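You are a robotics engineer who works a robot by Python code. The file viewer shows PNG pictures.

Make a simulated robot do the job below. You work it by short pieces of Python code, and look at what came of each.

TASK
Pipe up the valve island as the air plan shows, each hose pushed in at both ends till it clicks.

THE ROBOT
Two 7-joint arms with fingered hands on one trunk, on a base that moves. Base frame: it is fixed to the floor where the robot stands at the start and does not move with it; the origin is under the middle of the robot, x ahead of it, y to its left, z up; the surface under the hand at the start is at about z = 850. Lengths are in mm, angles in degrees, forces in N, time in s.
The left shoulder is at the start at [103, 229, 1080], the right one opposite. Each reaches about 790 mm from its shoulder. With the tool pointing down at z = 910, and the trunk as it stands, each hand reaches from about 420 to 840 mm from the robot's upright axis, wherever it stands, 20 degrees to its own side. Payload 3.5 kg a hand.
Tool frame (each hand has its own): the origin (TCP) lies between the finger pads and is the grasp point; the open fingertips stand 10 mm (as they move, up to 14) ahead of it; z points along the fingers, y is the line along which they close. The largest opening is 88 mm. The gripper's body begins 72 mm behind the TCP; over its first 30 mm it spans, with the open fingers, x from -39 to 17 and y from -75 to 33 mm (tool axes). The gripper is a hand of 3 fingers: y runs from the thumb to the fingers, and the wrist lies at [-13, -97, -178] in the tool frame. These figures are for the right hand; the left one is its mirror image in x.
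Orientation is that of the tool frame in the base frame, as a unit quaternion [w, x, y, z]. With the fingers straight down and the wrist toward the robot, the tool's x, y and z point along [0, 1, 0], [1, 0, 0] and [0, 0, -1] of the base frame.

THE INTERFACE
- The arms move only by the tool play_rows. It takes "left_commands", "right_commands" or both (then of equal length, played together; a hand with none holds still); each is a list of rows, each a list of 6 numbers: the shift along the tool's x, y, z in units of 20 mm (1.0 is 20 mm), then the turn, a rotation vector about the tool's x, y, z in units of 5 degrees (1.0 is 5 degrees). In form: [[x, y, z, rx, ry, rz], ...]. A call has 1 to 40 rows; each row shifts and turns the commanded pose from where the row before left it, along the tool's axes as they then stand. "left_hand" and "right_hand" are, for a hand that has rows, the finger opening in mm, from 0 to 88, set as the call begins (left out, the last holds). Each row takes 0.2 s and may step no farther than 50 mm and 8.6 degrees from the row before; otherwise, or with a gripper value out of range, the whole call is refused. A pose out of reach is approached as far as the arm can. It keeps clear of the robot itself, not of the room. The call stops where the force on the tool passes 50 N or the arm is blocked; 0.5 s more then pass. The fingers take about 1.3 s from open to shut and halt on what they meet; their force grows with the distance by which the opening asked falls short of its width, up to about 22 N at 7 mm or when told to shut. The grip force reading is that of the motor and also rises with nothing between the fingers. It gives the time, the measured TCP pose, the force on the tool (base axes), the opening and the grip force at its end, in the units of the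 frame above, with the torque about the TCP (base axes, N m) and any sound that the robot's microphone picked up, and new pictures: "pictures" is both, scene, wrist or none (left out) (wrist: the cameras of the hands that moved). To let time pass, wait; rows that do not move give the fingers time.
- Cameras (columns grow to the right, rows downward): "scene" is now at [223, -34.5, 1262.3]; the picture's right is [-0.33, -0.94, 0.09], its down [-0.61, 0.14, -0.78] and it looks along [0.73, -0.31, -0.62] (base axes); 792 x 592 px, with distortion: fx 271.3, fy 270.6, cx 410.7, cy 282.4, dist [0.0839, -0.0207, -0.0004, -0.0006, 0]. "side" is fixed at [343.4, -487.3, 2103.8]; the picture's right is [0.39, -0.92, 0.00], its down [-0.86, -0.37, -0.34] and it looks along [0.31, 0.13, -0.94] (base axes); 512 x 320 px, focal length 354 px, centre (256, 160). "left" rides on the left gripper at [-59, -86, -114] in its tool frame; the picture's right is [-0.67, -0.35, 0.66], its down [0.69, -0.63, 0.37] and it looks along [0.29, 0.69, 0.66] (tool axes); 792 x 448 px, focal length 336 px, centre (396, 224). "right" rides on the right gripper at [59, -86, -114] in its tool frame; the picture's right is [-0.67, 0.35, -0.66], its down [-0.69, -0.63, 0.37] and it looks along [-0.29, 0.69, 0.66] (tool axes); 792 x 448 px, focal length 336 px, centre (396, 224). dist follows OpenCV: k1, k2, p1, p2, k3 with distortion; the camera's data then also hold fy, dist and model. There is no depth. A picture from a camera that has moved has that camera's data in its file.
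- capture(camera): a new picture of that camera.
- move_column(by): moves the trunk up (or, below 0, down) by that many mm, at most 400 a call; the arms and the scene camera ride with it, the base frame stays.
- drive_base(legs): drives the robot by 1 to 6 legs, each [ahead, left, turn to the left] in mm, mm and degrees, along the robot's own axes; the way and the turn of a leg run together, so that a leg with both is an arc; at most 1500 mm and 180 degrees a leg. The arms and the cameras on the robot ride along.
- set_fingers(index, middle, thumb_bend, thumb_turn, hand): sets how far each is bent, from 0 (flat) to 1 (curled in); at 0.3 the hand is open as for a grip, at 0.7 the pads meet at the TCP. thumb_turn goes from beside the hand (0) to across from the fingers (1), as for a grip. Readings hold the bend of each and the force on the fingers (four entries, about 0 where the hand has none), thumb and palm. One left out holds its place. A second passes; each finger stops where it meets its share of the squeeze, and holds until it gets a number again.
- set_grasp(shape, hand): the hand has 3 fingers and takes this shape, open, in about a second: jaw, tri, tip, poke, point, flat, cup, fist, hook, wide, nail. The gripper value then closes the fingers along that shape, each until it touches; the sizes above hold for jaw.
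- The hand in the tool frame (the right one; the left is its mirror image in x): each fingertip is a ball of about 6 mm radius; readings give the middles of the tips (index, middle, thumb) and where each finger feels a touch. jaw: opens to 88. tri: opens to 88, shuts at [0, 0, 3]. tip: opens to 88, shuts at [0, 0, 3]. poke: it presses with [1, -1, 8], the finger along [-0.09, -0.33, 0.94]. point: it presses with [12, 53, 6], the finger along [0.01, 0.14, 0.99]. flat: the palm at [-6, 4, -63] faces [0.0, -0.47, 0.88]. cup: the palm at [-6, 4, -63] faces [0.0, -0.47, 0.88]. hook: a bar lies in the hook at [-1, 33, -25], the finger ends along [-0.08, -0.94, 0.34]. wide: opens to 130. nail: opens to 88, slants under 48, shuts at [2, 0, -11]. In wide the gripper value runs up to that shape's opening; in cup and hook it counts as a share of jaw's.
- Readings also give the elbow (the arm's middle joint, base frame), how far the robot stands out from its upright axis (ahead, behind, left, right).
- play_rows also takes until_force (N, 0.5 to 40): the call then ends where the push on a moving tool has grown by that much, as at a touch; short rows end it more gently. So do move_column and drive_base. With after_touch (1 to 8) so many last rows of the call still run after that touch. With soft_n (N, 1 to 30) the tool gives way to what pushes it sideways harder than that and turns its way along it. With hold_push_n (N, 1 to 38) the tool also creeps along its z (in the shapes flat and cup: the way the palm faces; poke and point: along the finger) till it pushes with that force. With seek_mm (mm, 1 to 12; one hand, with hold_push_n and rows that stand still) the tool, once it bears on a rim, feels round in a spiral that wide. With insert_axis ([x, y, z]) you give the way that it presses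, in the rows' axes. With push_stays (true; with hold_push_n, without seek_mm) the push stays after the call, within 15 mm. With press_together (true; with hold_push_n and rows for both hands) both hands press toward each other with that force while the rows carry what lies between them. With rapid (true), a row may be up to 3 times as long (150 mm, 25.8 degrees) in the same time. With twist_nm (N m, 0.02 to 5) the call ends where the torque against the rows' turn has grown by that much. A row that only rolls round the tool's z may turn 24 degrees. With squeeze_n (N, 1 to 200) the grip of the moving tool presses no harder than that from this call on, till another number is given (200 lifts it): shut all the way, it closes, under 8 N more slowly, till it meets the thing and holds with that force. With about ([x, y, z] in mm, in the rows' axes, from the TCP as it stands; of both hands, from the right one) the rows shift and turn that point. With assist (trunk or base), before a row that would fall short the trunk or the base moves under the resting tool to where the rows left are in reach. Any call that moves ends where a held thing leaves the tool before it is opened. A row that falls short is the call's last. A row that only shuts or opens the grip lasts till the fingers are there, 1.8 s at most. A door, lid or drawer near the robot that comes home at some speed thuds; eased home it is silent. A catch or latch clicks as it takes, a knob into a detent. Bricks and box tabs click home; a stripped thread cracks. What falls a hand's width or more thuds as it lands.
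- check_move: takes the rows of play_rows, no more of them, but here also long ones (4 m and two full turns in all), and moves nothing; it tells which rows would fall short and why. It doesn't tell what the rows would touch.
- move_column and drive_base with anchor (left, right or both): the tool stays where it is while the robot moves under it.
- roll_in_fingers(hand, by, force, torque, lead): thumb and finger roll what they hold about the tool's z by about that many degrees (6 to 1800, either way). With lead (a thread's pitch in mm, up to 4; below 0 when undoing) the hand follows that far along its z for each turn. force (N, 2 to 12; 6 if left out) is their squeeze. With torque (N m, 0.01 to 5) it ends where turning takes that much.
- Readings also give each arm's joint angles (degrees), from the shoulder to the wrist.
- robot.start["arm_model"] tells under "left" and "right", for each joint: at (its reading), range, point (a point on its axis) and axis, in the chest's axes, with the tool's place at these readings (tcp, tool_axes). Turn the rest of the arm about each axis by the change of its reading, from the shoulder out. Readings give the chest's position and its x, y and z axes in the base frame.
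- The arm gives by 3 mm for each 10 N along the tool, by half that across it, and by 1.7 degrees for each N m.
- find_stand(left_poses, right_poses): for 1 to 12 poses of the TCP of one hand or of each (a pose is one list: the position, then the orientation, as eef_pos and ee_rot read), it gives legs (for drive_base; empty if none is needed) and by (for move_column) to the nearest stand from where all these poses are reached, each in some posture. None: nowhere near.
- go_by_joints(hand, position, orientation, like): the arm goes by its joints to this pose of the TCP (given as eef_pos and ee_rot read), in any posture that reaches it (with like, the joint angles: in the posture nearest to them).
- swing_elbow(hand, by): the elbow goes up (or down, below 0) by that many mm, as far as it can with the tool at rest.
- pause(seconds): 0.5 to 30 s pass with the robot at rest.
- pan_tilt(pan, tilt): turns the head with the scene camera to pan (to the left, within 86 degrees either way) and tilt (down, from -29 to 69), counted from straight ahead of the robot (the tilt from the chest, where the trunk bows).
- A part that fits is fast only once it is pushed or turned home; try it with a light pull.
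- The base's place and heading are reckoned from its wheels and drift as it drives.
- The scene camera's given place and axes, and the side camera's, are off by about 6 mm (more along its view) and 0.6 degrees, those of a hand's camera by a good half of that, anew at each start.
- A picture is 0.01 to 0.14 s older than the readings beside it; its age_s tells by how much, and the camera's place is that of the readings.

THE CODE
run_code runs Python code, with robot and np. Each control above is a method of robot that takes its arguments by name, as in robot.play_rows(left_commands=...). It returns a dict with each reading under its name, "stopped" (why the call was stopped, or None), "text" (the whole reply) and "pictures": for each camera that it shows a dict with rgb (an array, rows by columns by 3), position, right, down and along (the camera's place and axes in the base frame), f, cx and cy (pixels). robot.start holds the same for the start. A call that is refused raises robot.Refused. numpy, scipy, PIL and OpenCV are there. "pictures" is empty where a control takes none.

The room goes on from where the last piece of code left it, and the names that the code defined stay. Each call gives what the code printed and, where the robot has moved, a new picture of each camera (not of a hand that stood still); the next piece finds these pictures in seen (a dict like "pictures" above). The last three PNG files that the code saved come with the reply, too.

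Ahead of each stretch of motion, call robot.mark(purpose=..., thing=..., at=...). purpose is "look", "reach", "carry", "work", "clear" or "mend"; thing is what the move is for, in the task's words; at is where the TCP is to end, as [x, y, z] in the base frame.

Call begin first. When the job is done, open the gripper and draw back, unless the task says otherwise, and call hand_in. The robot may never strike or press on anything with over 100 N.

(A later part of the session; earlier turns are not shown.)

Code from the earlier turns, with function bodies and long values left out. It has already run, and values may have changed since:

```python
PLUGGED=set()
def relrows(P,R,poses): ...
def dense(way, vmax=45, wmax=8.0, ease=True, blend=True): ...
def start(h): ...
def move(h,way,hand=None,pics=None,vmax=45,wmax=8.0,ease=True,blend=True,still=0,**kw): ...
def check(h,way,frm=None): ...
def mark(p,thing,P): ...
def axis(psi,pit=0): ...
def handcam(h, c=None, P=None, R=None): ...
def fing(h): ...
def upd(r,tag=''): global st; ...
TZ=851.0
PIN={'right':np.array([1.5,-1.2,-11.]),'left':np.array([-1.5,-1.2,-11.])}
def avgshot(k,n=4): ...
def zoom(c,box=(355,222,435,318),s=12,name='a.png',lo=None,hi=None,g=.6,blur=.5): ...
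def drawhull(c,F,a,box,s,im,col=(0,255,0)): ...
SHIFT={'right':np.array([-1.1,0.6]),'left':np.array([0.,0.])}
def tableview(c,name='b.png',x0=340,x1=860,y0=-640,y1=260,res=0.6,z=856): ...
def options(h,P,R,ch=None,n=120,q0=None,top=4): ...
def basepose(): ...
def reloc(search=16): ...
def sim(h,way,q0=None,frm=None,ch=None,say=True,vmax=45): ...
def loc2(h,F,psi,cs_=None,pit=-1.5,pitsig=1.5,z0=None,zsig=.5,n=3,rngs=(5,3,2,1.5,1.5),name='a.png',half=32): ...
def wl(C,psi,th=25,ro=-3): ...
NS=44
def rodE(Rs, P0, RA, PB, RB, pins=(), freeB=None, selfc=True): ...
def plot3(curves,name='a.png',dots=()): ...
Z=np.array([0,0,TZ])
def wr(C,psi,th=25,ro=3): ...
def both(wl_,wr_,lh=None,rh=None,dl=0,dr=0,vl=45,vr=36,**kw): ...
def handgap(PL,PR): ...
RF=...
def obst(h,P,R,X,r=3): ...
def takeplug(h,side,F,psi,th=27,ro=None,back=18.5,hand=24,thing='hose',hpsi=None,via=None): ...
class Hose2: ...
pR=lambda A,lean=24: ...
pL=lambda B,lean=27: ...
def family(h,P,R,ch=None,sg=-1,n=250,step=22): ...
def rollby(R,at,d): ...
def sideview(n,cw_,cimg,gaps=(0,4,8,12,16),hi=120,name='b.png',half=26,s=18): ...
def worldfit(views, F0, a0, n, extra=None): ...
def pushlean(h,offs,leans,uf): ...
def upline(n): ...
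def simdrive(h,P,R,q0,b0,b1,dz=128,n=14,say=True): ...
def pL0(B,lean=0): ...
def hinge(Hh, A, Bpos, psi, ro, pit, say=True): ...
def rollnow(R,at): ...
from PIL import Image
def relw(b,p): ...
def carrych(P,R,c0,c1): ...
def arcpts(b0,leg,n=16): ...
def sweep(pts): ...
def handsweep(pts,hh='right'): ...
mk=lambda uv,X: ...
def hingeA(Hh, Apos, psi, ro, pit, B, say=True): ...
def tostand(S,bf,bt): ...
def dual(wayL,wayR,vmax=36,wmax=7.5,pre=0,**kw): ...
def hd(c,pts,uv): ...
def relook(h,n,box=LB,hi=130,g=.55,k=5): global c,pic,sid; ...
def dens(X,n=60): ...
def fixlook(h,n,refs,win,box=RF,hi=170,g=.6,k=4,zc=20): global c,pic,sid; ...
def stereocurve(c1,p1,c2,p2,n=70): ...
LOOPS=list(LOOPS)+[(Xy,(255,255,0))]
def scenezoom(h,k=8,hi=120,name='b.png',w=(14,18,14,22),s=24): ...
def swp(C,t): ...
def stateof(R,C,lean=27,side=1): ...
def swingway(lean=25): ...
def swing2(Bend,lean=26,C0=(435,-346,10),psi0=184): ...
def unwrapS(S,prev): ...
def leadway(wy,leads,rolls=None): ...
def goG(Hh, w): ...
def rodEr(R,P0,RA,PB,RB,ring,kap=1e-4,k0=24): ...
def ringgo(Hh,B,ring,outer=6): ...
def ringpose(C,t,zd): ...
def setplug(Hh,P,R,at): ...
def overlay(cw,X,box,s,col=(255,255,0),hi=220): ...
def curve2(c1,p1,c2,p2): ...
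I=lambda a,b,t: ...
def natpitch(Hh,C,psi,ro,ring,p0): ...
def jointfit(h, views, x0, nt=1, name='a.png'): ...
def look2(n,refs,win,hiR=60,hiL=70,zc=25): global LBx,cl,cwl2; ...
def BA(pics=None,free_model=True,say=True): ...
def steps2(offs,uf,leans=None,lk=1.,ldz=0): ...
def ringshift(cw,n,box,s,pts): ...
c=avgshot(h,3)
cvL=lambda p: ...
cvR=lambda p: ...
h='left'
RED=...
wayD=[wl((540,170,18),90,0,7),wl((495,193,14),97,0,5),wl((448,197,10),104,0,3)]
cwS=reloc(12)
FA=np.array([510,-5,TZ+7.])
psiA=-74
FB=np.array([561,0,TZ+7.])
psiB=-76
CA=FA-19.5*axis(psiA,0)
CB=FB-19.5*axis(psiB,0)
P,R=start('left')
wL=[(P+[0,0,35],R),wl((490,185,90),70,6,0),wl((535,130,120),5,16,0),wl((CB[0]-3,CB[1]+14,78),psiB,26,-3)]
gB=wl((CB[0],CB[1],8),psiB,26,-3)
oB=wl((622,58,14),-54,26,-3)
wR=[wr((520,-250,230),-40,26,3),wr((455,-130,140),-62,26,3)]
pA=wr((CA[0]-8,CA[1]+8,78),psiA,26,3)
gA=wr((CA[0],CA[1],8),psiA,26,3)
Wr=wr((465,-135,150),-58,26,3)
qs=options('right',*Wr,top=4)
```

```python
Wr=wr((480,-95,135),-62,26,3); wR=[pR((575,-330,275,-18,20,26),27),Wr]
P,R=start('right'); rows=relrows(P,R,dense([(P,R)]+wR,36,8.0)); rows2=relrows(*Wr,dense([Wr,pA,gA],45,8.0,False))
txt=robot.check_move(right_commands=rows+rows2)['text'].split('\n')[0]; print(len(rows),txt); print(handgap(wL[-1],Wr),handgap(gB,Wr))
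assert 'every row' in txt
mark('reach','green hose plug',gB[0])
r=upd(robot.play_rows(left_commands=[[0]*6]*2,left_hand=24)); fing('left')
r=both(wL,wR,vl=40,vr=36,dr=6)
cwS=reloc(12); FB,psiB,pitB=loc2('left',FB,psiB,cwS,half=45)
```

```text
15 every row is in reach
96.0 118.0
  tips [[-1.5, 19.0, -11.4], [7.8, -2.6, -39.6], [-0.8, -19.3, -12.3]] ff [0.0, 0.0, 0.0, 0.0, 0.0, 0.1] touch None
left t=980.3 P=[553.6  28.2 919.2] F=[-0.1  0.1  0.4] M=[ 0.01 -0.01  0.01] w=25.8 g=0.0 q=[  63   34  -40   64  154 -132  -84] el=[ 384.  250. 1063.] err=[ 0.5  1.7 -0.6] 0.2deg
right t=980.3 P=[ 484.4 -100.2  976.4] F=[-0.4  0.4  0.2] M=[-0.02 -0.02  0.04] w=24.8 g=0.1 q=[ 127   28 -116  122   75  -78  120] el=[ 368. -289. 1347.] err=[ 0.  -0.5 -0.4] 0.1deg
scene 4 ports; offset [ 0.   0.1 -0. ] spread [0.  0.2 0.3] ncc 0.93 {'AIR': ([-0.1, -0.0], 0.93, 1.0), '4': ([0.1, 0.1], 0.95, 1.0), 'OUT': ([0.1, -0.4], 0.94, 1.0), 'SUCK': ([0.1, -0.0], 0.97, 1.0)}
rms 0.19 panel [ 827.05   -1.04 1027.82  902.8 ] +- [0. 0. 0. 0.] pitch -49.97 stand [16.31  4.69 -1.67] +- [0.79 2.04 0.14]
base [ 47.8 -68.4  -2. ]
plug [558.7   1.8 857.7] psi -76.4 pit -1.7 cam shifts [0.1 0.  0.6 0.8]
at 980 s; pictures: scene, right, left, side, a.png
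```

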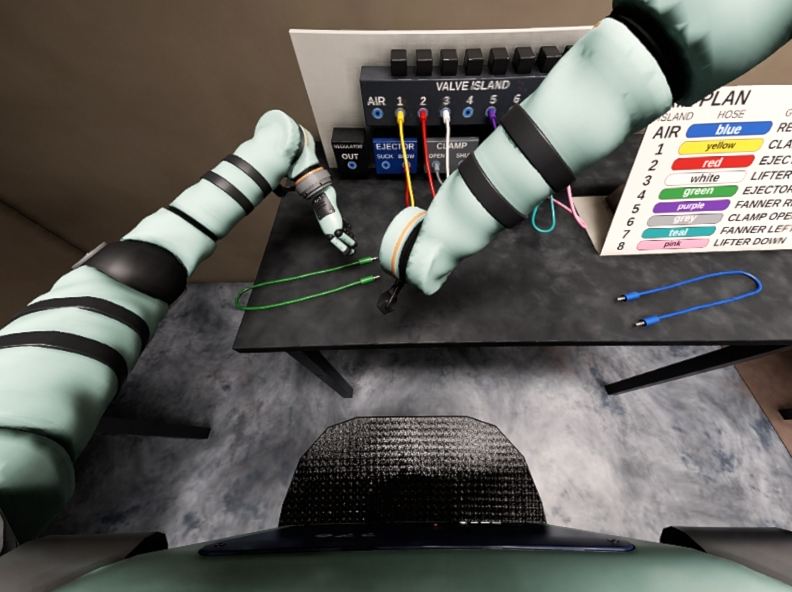

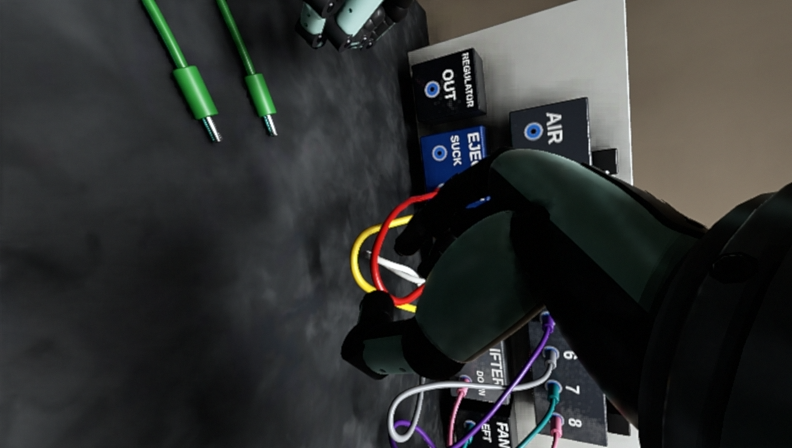

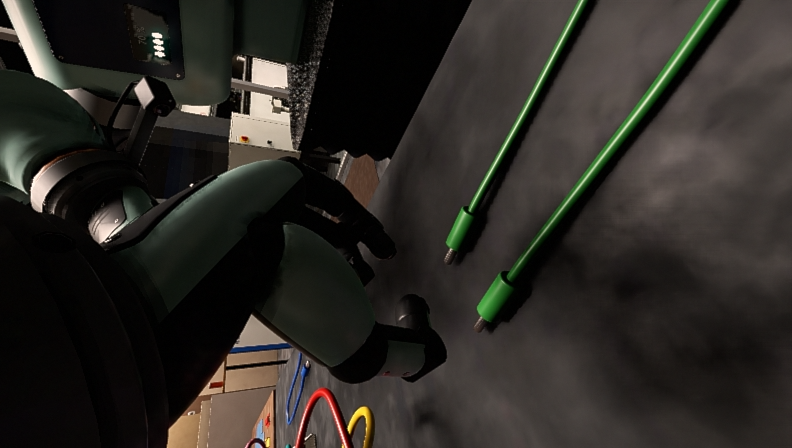

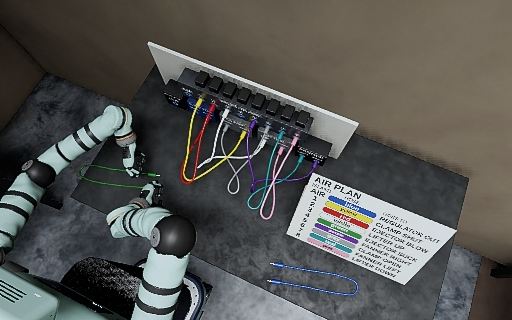

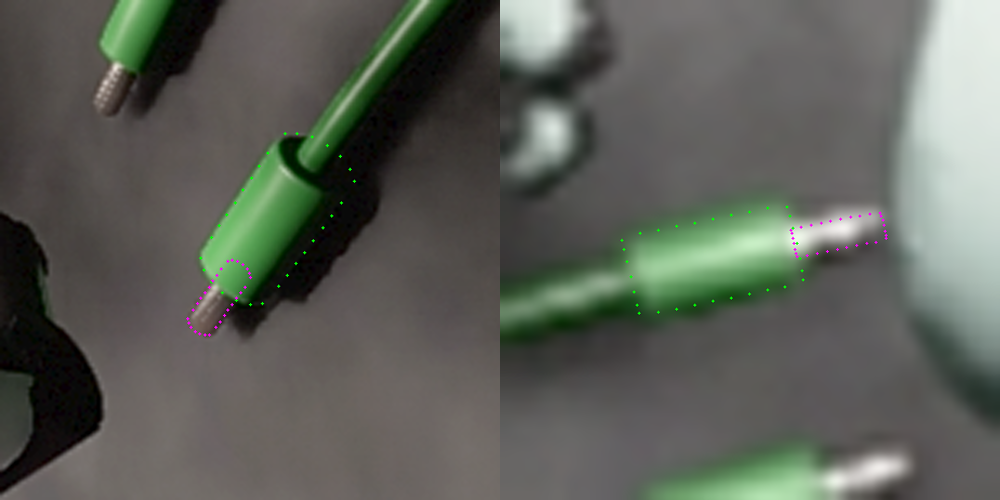

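```python
h='left'; r=takeplug(h,-1,FB,psiB,th=27,ro=-3,back=19,thing='green hose plug')
def pinview(h,lean=27,back=19,hi=170,name='a.png'):
    global c
    c=avgshot(h,2); a_=np.array([(1 if h=='left' else -1)*np.cos(np.radians(lean)),0,np.sin(np.radians(lean))]); F_=PIN[h]+back*a_
    ct=handcam(h,c,np.zeros(3),np.eye(3)); ct['cx']-=SHIFT[h][0]; ct['cy']-=SHIFT[h][1]
    im=drawhull(ct,F_,a_,RF,10,zoom(c,RF,10,None,hi=hi,g=.6))
    if name: Image.fromarray(im).save(name)
    return im
_=pinview(h)
```

```text
left t=982.4 P=[555.2  12.6 853.4] F=[0.  0.1 0.6] M=[0.06 0.03 0.01] w=25.8 g=0.0 q=[  60   26  -38   54  142 -130  -95] el=[ 375.  223. 1037.] err=[ 1.1 -1.2  0.9] 0.3deg
   left joints allow a turn about the tool's z of : [110.0, -230.0]
off [-1.   0.6 -0.5]
stopped PIN [555.   19.7   6.2] F [0.3, 0.8, 0.8]
left t=985.9 P=[554.2  13.7 848.8] F=[ 0.5 -0.4 -1.2] M=[ 0.   -0.03 -0.01] w=9.2 g=9.6 q=[  59   26  -38   54  142 -129  -95] el=[ 376.  221. 1034.] err=[-0.6  0.6  0.6] 0.2deg
   left_mean force : [-0.09, 0.03, 0.96]
   left_touch : [[-3.2, 5.3, -11.0], None, [-2.6, -9.0, -11.6]]
   right_mean force : [-0.03, -0.06, 0.05]
   left joints allow a turn about the tool's z of : [110.0, -230.0]
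  tips [[-2.7, 8.5, -10.9], [6.4, -3.5, -47.5], [-1.2, -12.8, -12.5]] ff [8.3, 0.0, 0.0, 0.1, 8.6, 0.0] touch [[-3.2, 5.3, -11.0], None, [-2.6, -9.0, -11.6]]
at 986 s; pictures: scene, left, side, a.png
```

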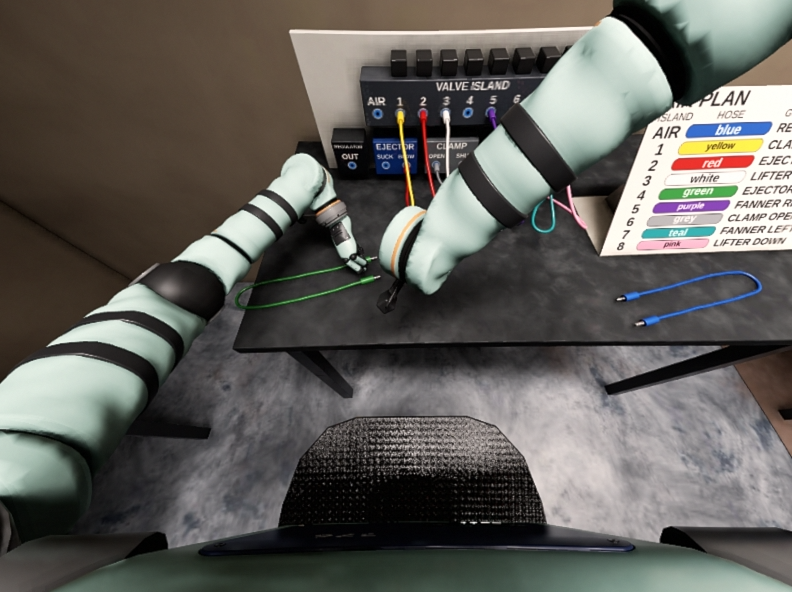

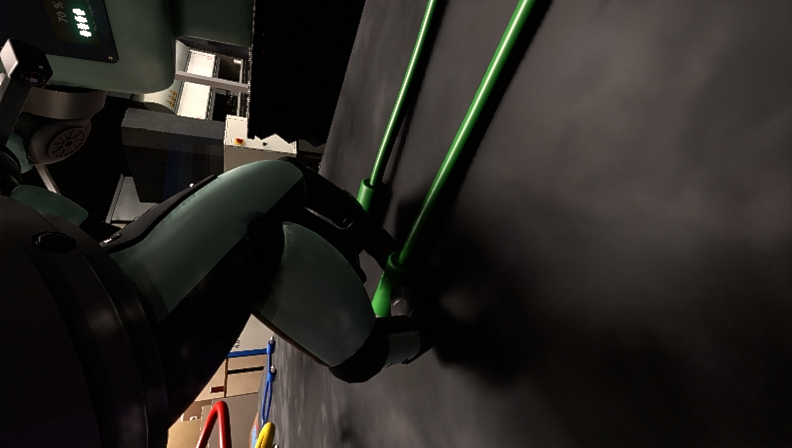

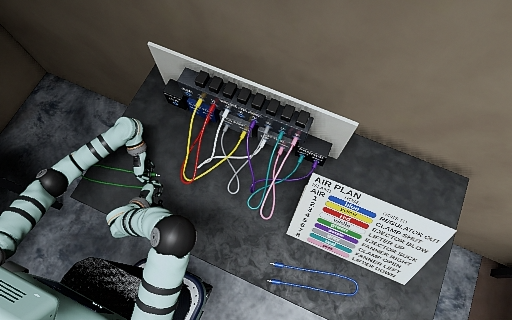

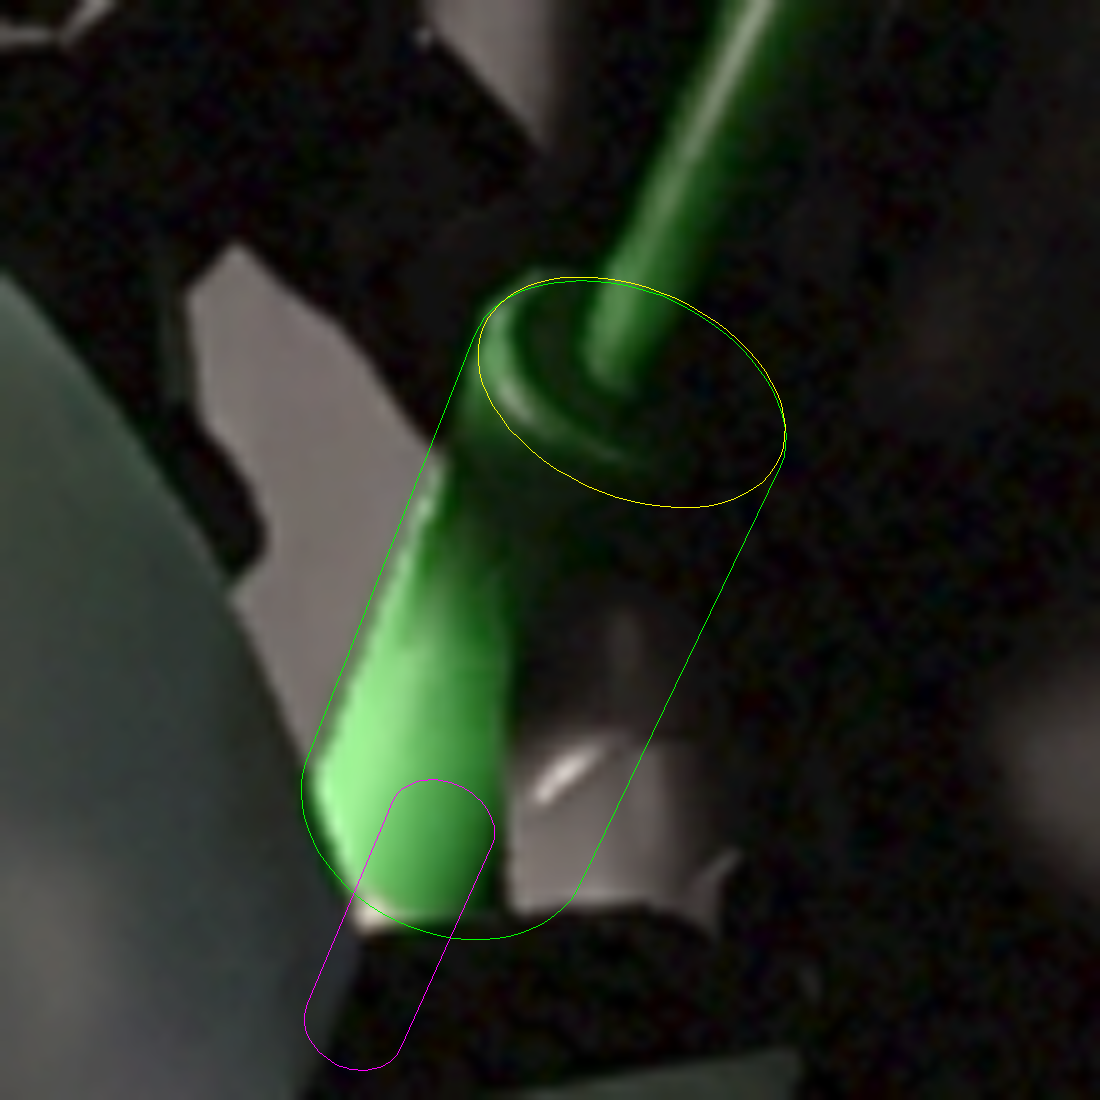

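```python
oB=wl((620,56,16),-55,27,-3); P,R=start('left'); wL=[(P+[3,1,7],R),oB]; print(check('left',wL))
mark('reach','green hose plug',gA[0])
r=both(wL,[pA],vl=22,vr=30,dr=3); fing('left')
cwS=reloc(12); tableview(cwS,'b.png',380,700,-120,300,.45,TZ+4)
FA,psiA,pitA=loc2('right',FA,psiA,None,half=45,rngs=(9,5,3,2,1.5,1.5))
```

```text
('every row is in reach', 3)
left t=989.1 P=[621.2  50.1 858.3] F=[-1.1 -0.1  0.2] M=[ 0.01 -0.01  0.  ] w=8.5 g=10.2 q=[  63   27  -31   42  133 -117  -97] el=[ 386.  229. 1049.] err=[-1.   0.3  0.3] 0.4deg
right t=989.1 P=[501.9  14.7 920.4] F=[-0.3 -0.2  0.4] M=[ 0.01  0.02 -0.01] w=24.8 g=0.1 q=[ 119    2 -111   88   92  -87  120] el=[ 370. -175. 1260.] err=[ 2.  -1.6  0.6] 0.4deg
  tips [[-2.7, 8.5, -10.9], [7.1, -1.4, -49.5], [-1.2, -12.8, -12.5]] ff [8.1, 0.1, 0.1, 0.1, 8.2, 0.0] touch [[-2.4, 5.2, -10.8], None, [-2.7, -8.6, -10.5]]
scene 2 ports; offset [0.  0.  0.2] spread [0.  0.1 0. ] ncc 0.92 {'AIR': ([-0.1, 0.2], 0.92, 1.0), 'OUT': ([0.1, 0.2], 0.95, 1.0)}
rms 0.18 panel [ 827.05   -1.04 1027.82  902.8 ] +- [0. 0. 0. 0.] pitch -49.97 stand [16.31  4.75 -1.68] +- [0.76 1.97 0.14]
base [ 47.7 -68.3  -2. ]
plug [508.1  -4.2 857.6] psi -71.4 pit -1.5 cam shifts [-0.1  0. ]
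at 989 s; pictures: scene, right, left, side, b.png, a.png
```

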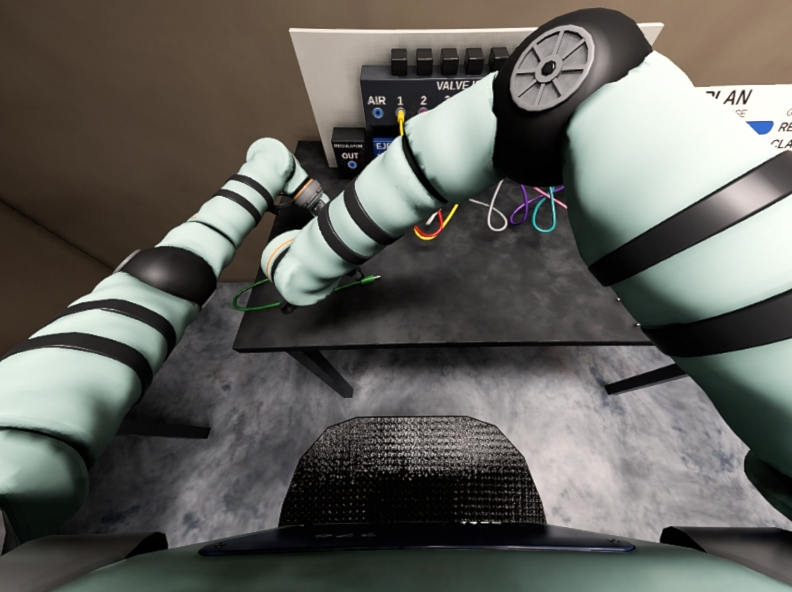

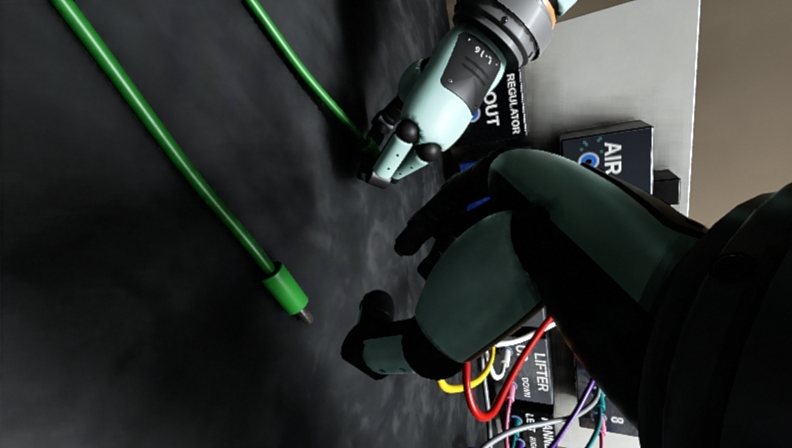

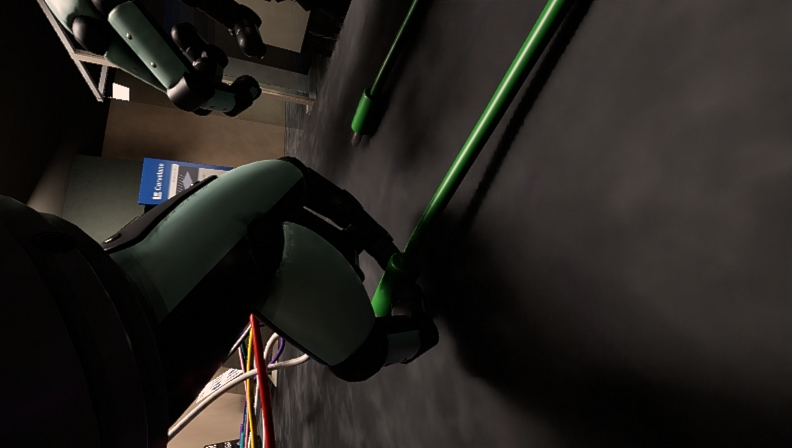

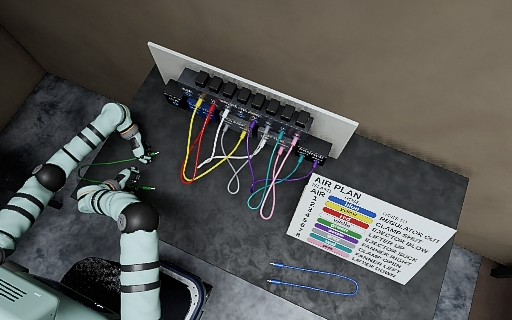

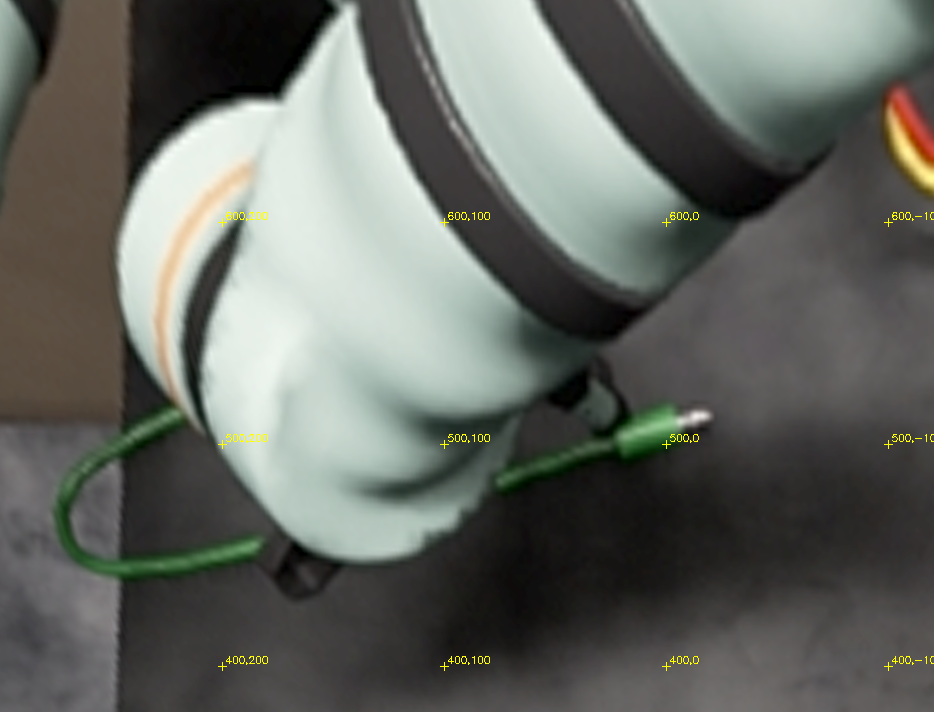

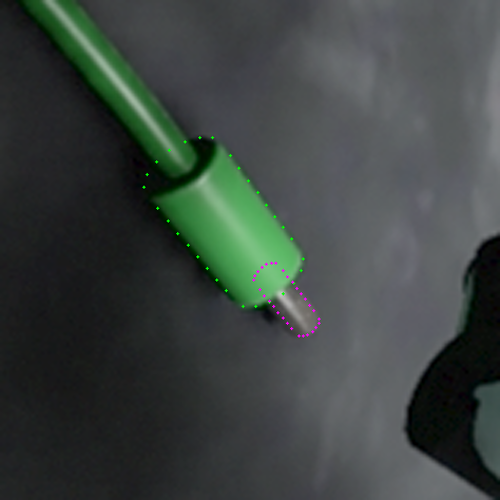

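```python
import time, inspect
print(FA,psiA,PLUGGED,basepose())
```

```text
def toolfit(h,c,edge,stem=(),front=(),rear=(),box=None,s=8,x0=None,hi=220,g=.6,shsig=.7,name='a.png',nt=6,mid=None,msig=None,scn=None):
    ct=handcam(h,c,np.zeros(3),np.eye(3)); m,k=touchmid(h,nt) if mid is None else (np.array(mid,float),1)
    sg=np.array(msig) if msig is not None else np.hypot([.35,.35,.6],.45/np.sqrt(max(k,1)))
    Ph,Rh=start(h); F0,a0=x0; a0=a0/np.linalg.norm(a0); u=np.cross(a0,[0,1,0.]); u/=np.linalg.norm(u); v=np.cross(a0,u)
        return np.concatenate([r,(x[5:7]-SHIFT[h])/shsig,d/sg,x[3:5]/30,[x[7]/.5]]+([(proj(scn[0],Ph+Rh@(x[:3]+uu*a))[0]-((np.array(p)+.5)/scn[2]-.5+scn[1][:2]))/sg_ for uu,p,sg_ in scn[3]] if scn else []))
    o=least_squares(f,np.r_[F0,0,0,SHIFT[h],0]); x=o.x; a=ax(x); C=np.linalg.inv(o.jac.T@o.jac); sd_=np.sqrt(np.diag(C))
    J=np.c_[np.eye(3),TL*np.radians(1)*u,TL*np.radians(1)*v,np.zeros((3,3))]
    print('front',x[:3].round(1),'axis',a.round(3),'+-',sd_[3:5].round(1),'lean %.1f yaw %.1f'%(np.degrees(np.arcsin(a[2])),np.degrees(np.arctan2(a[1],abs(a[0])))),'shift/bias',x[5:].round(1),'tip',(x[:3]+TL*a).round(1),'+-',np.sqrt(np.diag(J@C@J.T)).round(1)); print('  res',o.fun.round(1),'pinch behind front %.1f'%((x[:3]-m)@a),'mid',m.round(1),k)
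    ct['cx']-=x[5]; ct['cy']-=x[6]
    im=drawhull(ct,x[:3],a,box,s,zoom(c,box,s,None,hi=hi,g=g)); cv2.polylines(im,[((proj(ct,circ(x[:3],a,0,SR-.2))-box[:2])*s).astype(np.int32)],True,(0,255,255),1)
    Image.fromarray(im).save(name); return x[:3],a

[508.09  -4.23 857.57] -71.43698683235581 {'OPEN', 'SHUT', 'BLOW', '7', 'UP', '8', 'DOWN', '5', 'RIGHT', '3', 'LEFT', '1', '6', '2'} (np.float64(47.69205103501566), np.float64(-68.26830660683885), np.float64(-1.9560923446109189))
at 989 s; pictures: none, as the robot has not moved
```

```python
r=takeplug('right',1,FA,psiA,th=27,ro=3,back=19,thing='green hose plug')
if r is not None: pinview('right')
```

```text
right t=990.5 P=[507.1   7.9 854. ] F=[-0.6  0.8  0. ] M=[-0.06  0.01 -0.04] w=24.8 g=0.0 q=[ 108   -1 -114   83   81  -88  120] el=[ 380. -178. 1203.] err=[ 1.5 -0.4  1.5] 0.1deg
   left_touch : [[-2.2, 5.0, -11.2], None, [-2.5, -8.6, -10.9]]
   right joints allow a turn about the tool's z of : [10.0, -120.0]
off [-1.2  0.2 -0.5]
stopped PIN [502.9  13.    6.1] F [0.7, 0.0, 0.9]
right t=993.8 P=[505.8   7.7 849. ] F=[ 0.9 -0.4  0.1] M=[ 0.01  0.01 -0.01] w=8.6 g=10.3 q=[ 107   -2 -114   82   81  -87  120] el=[ 380. -177. 1198.] err=[-0.7  0.2  0.9] 0.1deg
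   left_mean force : [0.0, 0.17, -0.07]
   left_touch : [[-1.8, 5.6, -10.7], None, [-2.2, -8.9, -10.5]]
   right_mean force : [0.01, -0.07, 0.09]
   right_touch : [[2.3, 6.6, -9.3], None, [2.2, -8.0, -10.6]]
   right joints allow a turn about the tool's z of : [10.0, -120.0]
  tips [[2.0, 9.0, -10.1], [-7.7, -2.8, -47.3], [1.7, -11.2, -11.9]] ff [8.2, 0.1, 0.0, 0.0, 8.2, 0.1] touch [[2.3, 6.6, -9.3], None, [2.2, -8.0, -10.6]]
at 994 s; pictures: scene, right, side, a.png
```

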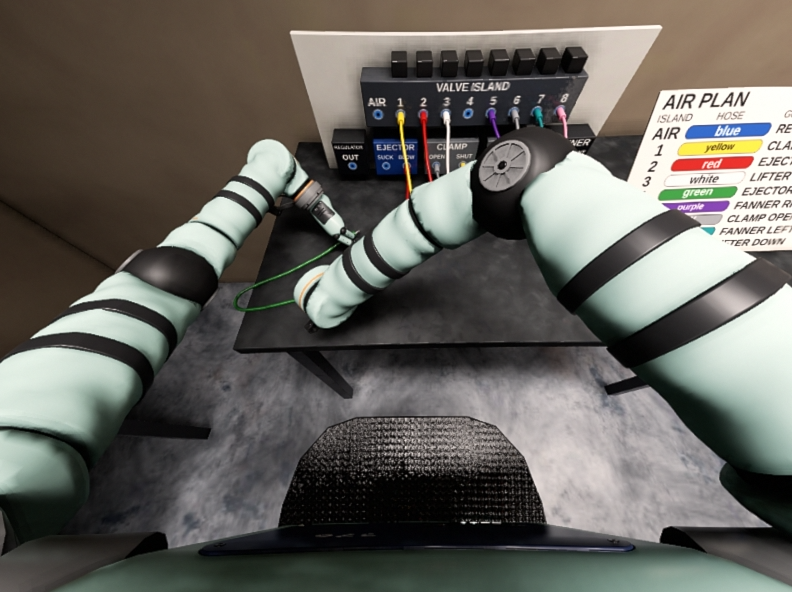

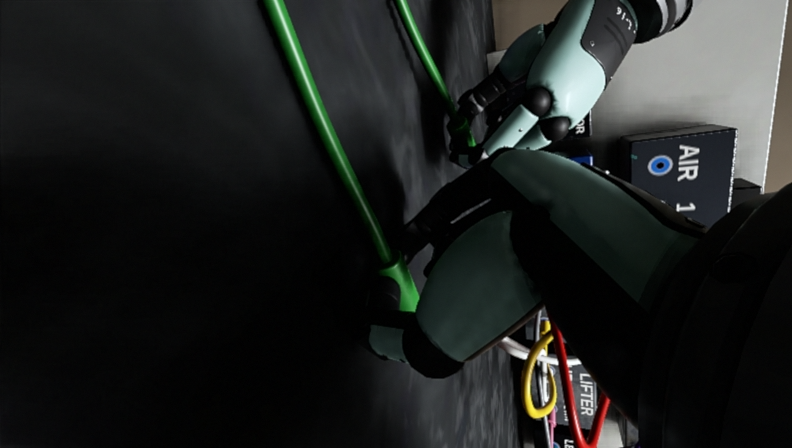

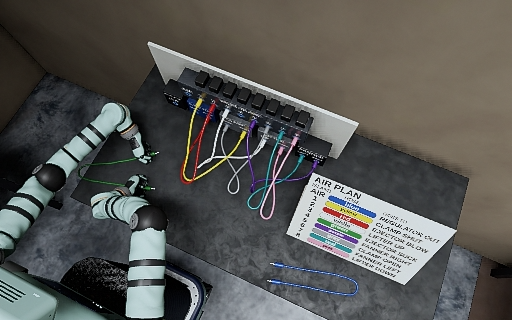

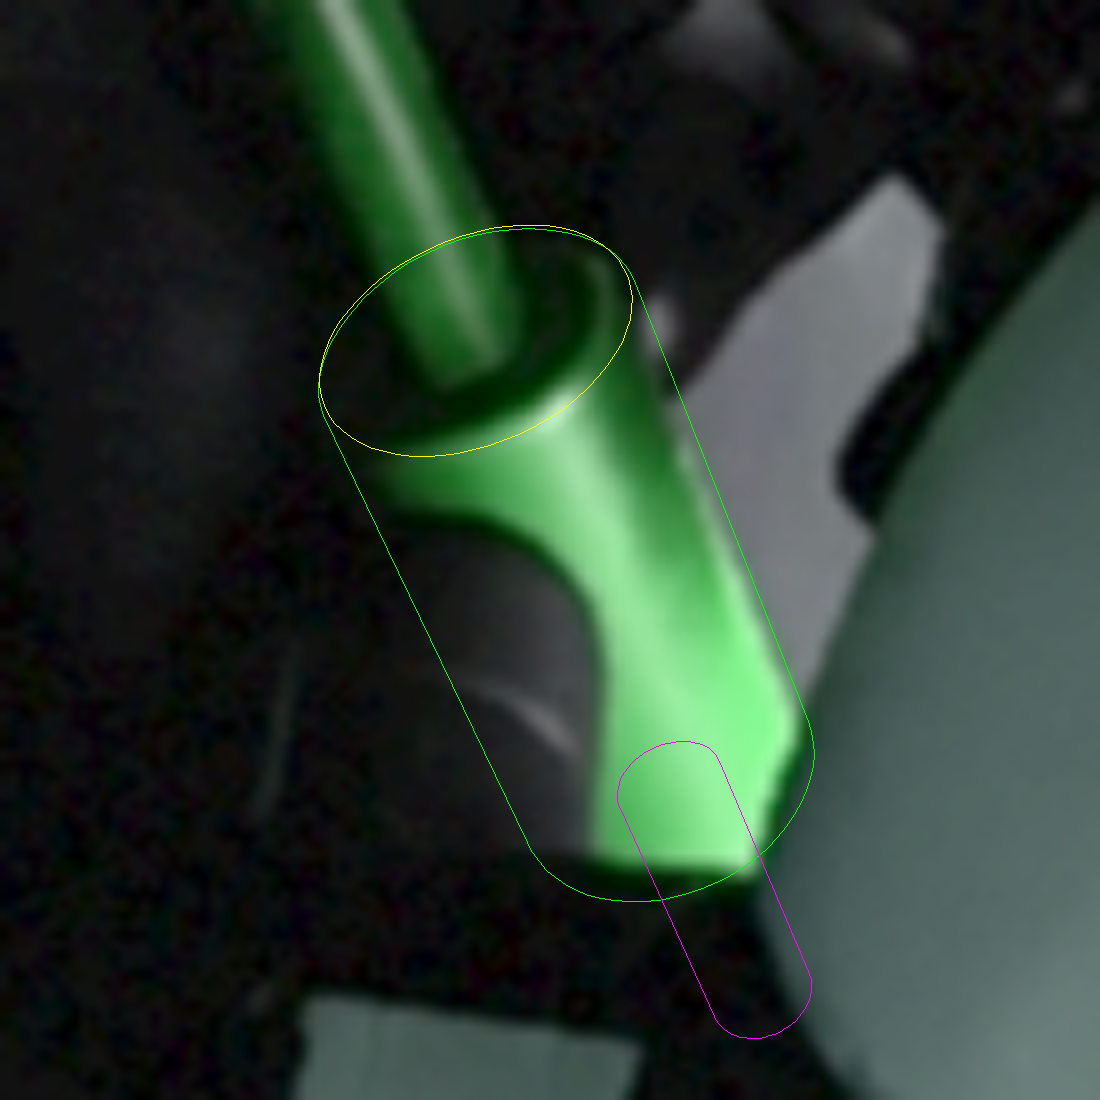

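```python
sL=stateof(start('left')[1],start('left')[0]+start('left')[1]@PIN['left']-Z,27,-1); sR=stateof(start('right')[1],start('right')[0]+start('right')[1]@PIN['right']-Z,27,1)
print(sL.round(1),sR.round(1))
cwS=reloc(25)
tableview(cwS,'a.png',330,760,-150,330,.6,4)
```

```text
[620.  56.  16. -55.  -3.  -0.] [502.9  13.    6.1 -71.4   3.    0.2]
scene 4 ports; offset [-0.  -0.1  0.1] spread [0.  0.  0.1] ncc 0.93 {'AIR': ([-0.1, 0.2], 0.93, 1.0), '4': ([-0.0, 0.1], 0.95, 1.0), 'OUT': ([-0.1, 0.1], 0.93, 1.0), 'SUCK': ([-0.0, 0.3], 0.96, 1.0)}
rms 0.17 panel [ 827.05   -1.04 1027.82  902.8 ] +- [0. 0. 0. 0.] pitch -49.97 stand [16.29  4.82 -1.68] +- [0.69 1.77 0.12]
base [ 49.2 -68.5  -2. ]
at 994 s; pictures: a.png
```

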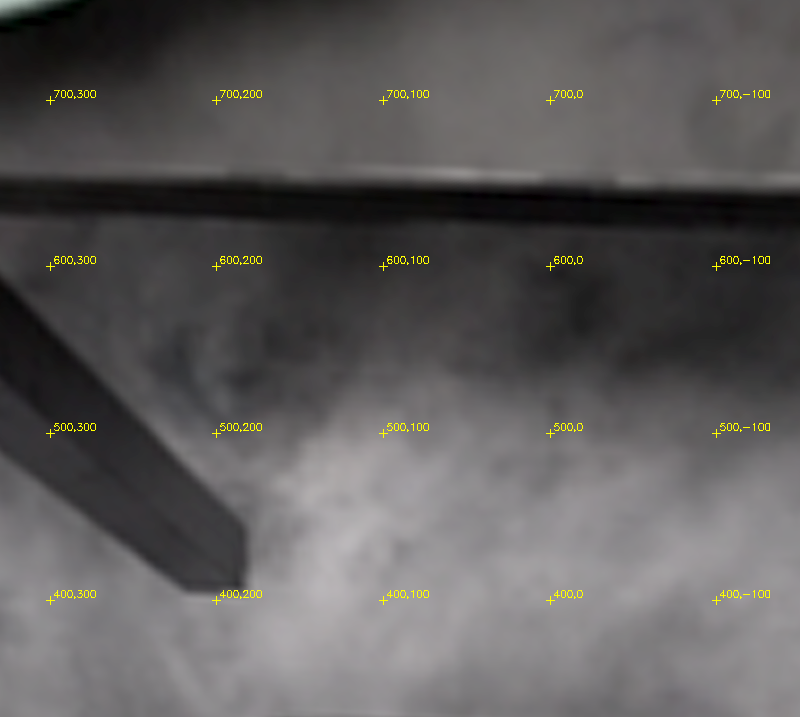

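```python
tableview(cwS,'a.png',330,760,-150,330,.6,856)
```

```text
at 994 s; pictures: a.png
```

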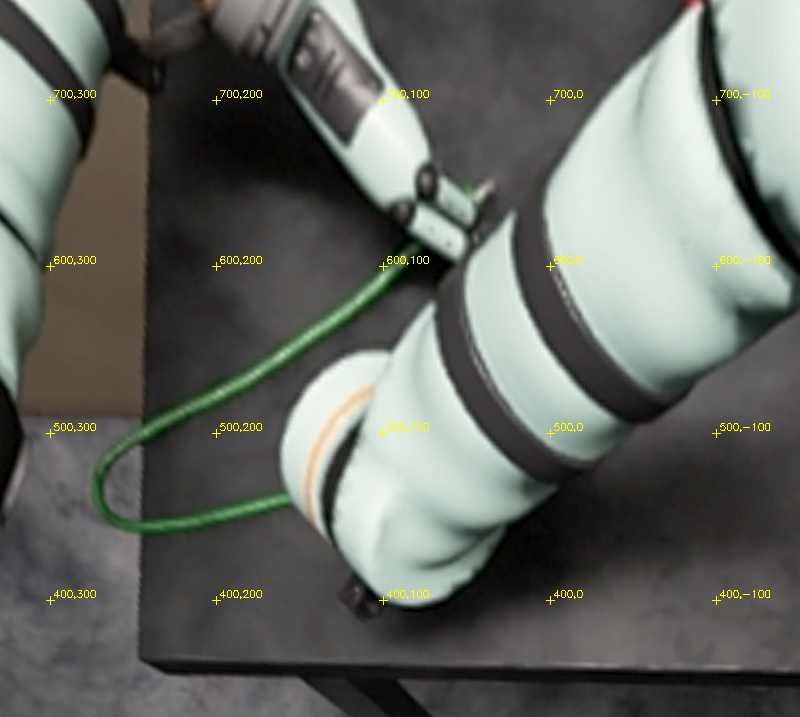

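```python
import copy
gp=[(480,82,4),(461,160,4),(446,225,4),(446,255,4),(465,272,4),(490,260,4),(512,215,4),(537,165,5),(570,118,9),(600,84,14)]
A0=np.array([502.9,13,7,-71.4,3,0]); B0=np.array([620,56,16,-55,-3,0.])
H5=Hose2(A0,B0,gp,180); print(H5.go(A0,B0))
SEQ=[((503,11,10,-70,3,0),(607,72,85,-52,-6,22)),((512,-5,22,-62,5,0),(582,80,185,-45,-12,45)),((538,-55,70,-47,8,0),(557,48,295,-30,-16,62)),((585,-130,140,-25,8,0),(565,-18,375,-10,-16,67)),((655,-215,190,-3,5,0),(615,-118,425,10,-16,67))]
OB=np.vstack([dens(l[0]) for l in LOOPS]+[RED])
Hh=copy.deepcopy(H5); cur=[]
for a,b in SEQ+[((770,-224,177,-1,5,0),(725,-130,412,10,-16,67))]:
    print(a,b,Hh.go(a,b),'loop gap',np.linalg.norm(Hh.X[:,None]-OB[None],axis=2).min().round(),'hands',handgap(pL(np.array(b,float),27),pR(np.array(a,float),27)),'obstR',obst('right',*pR(np.array(a,float),27),OB)); cur.append((Hh.X.copy(),(0,255,0)))
plot3([(dens(l[0]),l[1]) for l in LOOPS]+[(RED,(255,0,0))]+cur)
print('L'); sim('left',[pL(np.array(b,float),27) for a,b in SEQ]); print('R'); sim('right',[pR(np.array(a,float),27) for a,b in SEQ])
```

```text
Traceback (most recent call last):
  File "code452", line 7, in __init__
    s.Rs,_,ln=rodfrom(np.vstack([PA,np.array(pts,float)+Z,PB]),RA); G=Gof(*s.B[3:]); R=s.Rs[-1]; R=Rot.align_vectors([G[:,0]],[R[:,0]])[0].as_matrix()@R; s.off=G.T@R; s.go(A,B,1); print('len',round(ln))
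                                                                                                                                                                       ~~~~^^^^^^^
  File "code452", line 13, in go
    s.Rs=rodsolve(s.Rs,PA,RA,PB,G@s.off,outer=3 if i<n else 8)
         ~~~~~~~~^^^^^^^^^^^^^^^^^^^^^^^^^^^^^^^^^^^^^^^^^^^^^
  File "code271", line 45, in rodsolve
    r=minimize(f2,np.zeros(NS*3),jac=True,method='L-BFGS-B',options=dict(maxiter=it,maxcor=30,gtol=1e-5,ftol=1e-12)); Rs=Rot.from_rotvec(r.x.reshape(-1,3)).as_matrix()@Rs
  File "code271", line 44, in f2
    v=x.reshape(-1,3); R=Rot.from_rotvec(v).as_matrix()@Rs; E,T,*_=rodE(R,P0,RA,PB,RB,**k); return E*100,np.einsum('nji,nj->ni',Jl(v),T).ravel()*100
                                                                   ~~~~^^^^^^^^^^^^^^^^^^^
ValueError: setting an array element with a sequence. The requested array has an inhomogeneous shape after 2 dimensions. The detected shape was (2, 3) + inhomogeneous part.
at 994 s; pictures: none, as the robot has not moved
```

```python
for nme in ('NS','LS','LH','RP','II','JJ','K0','Jl','Jli','hat'):
    v=globals()[nme]; print(nme,type(v),getattr(v,'shape',None), v if nme in('NS','LS','LH','RP') else '')
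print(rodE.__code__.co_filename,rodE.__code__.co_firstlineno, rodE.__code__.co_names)
```

```text
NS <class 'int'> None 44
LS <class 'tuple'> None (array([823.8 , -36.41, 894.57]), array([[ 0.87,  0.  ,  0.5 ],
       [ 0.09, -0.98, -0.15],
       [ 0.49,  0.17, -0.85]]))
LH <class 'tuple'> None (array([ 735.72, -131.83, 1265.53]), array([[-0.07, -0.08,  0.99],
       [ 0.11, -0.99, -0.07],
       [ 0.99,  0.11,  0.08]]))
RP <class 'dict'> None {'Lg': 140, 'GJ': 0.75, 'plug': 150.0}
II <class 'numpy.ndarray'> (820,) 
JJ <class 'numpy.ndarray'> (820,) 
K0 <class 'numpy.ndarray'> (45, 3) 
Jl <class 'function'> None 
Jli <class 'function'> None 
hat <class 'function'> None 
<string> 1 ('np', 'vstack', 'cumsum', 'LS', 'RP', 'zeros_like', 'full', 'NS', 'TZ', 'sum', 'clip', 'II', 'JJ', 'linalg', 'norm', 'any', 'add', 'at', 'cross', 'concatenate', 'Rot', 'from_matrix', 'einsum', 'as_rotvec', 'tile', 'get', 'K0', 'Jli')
at 994 s; pictures: none, as the robot has not moved
```

```python
LH=531.; LS=LH/NS
H5=Hose2(A0,B0,gp,180); print(H5.go(A0,B0))
SEQ=[((503,11,10,-70,3,0),(607,72,85,-52,-6,22)),((512,-5,22,-62,5,0),(582,80,185,-45,-12,45)),((538,-55,70,-47,8,0),(557,48,295,-30,-16,62)),((585,-130,140,-25,8,0),(565,-18,375,-10,-16,67)),((655,-215,190,-3,5,0),(615,-118,425,10,-16,67))]
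OB=np.vstack([dens(l[0]) for l in LOOPS]+[RED])
def trial(H0,SEQ,OB,extra=(),la=27,lb=27):
    Hh=copy.deepcopy(H0); cur=[]
    for a,b in list(SEQ)+list(extra):
        print(a,b,Hh.go(a,b),'loop gap',np.linalg.norm(Hh.X[:,None]-OB[None],axis=2).min().round(),'hands',handgap(pL(np.array(b,float),lb),pR(np.array(a,float),la)),'obstR',obst('right',*pR(np.array(a,float),la),OB)); cur.append((Hh.X.copy(),(0,255,0)))
    plot3([(dens(l[0]),l[1]) for l in LOOPS]+[(RED,(255,0,0))]+cur); return Hh
Hh=trial(H5,SEQ,OB,[((770,-224,177,-1,5,0),(725,-130,412,10,-16,67))])
print('L'); sim('left',[pL(np.array(b,float),27) for a,b in SEQ]); print('R'); sim('right',[pR(np.array(a,float),27) for a,b in SEQ])
```

```text
len 532
mA [-0. -5. -6.] mB [-0. -8. -0.] apex [468. 274.   3.] zmin 3
(503, 11, 10, -70, 3, 0) (607, 72, 85, -52, -6, 22) mA [-0. -6. -4.] mB [-0. -7. -1.] apex [453. 269.   2.] zmin 2 loop gap 144.0 hands 52.0 obstR 121.0
(512, -5, 22, -62, 5, 0) (582, 80, 185, -45, -12, 45) mA [ 2. -6. -8.] mB [-1. -6. -8.] apex [487. 249.   5.] zmin 2 loop gap 124.0 hands 109.0 obstR 106.0
(538, -55, 70, -47, 8, 0) (557, 48, 295, -30, -16, 62) mA [ 3. -1. -9.] mB [ -0.   1. -10.] apex [468. 186.  89.] zmin 70 loop gap 67.0 hands 133.0 obstR 68.0
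(585, -130, 140, -25, 8, 0) (565, -18, 375, -10, -16, 67) mA [  4.  -1. -11.] mB [-0.  3. -8.] apex [441.  75. 162.] zmin 140 loop gap 73.0 hands 145.0 obstR 84.0
(655, -215, 190, -3, 5, 0) (615, -118, 425, 10, -16, 67) mA [  4.   0. -13.] mB [-1.  6. -9.] apex [461. -65. 219.] zmin 190 loop gap 82.0 hands 136.0 obstR 83.0
(770, -224, 177, -1, 5, 0) (725, -130, 412, 10, -16, 67) mA [  4.   0. -13.] mB [-1.  5. -8.] apex [570. -82. 206.] zmin 177 loop gap 46.0 hands 136.0 obstR 27.0
L
0 q [  49   22    3   63  132 -131  -89] minscore 29 lim 29 arm 91 hand 48 body 210
1 q [  42   18   17   83  142 -128  -87] minscore 22 lim 22 arm 68 hand 96 body 177
2 q [ 39  15  17 106 127 -99 -93] minscore 27 lim 27 arm 59 hand 154 body 150
3 q [ 45  17   1 120  84 -68 -80] minscore 24 lim 24 arm 65 hand 231 body 168
4 q [ 63   9 -17 108  35 -65 -51] minscore 25 lim 25 arm 76 hand 283 body 160
R
0 q [ 100    3 -107   84   76  -94  117] minscore 26 lim 26 arm 155 hand 21 body 175
1 q [  93   11 -101   92   63  -96  109] minscore 34 lim 34 arm 156 hand 32 body 185
2 q [ 101   28 -106  107   49  -75   98] minscore 37 lim 37 arm 178 hand 55 body 198
3 q [ 107   51 -109  108   42  -32   59] minscore 34 lim 34 arm 231 hand 101 body 227
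4 q [ 124   46 -141   81   23   33   42] minscore 6 lim 6 arm 212 hand 165 body 228
at 994 s; pictures: a.png
```

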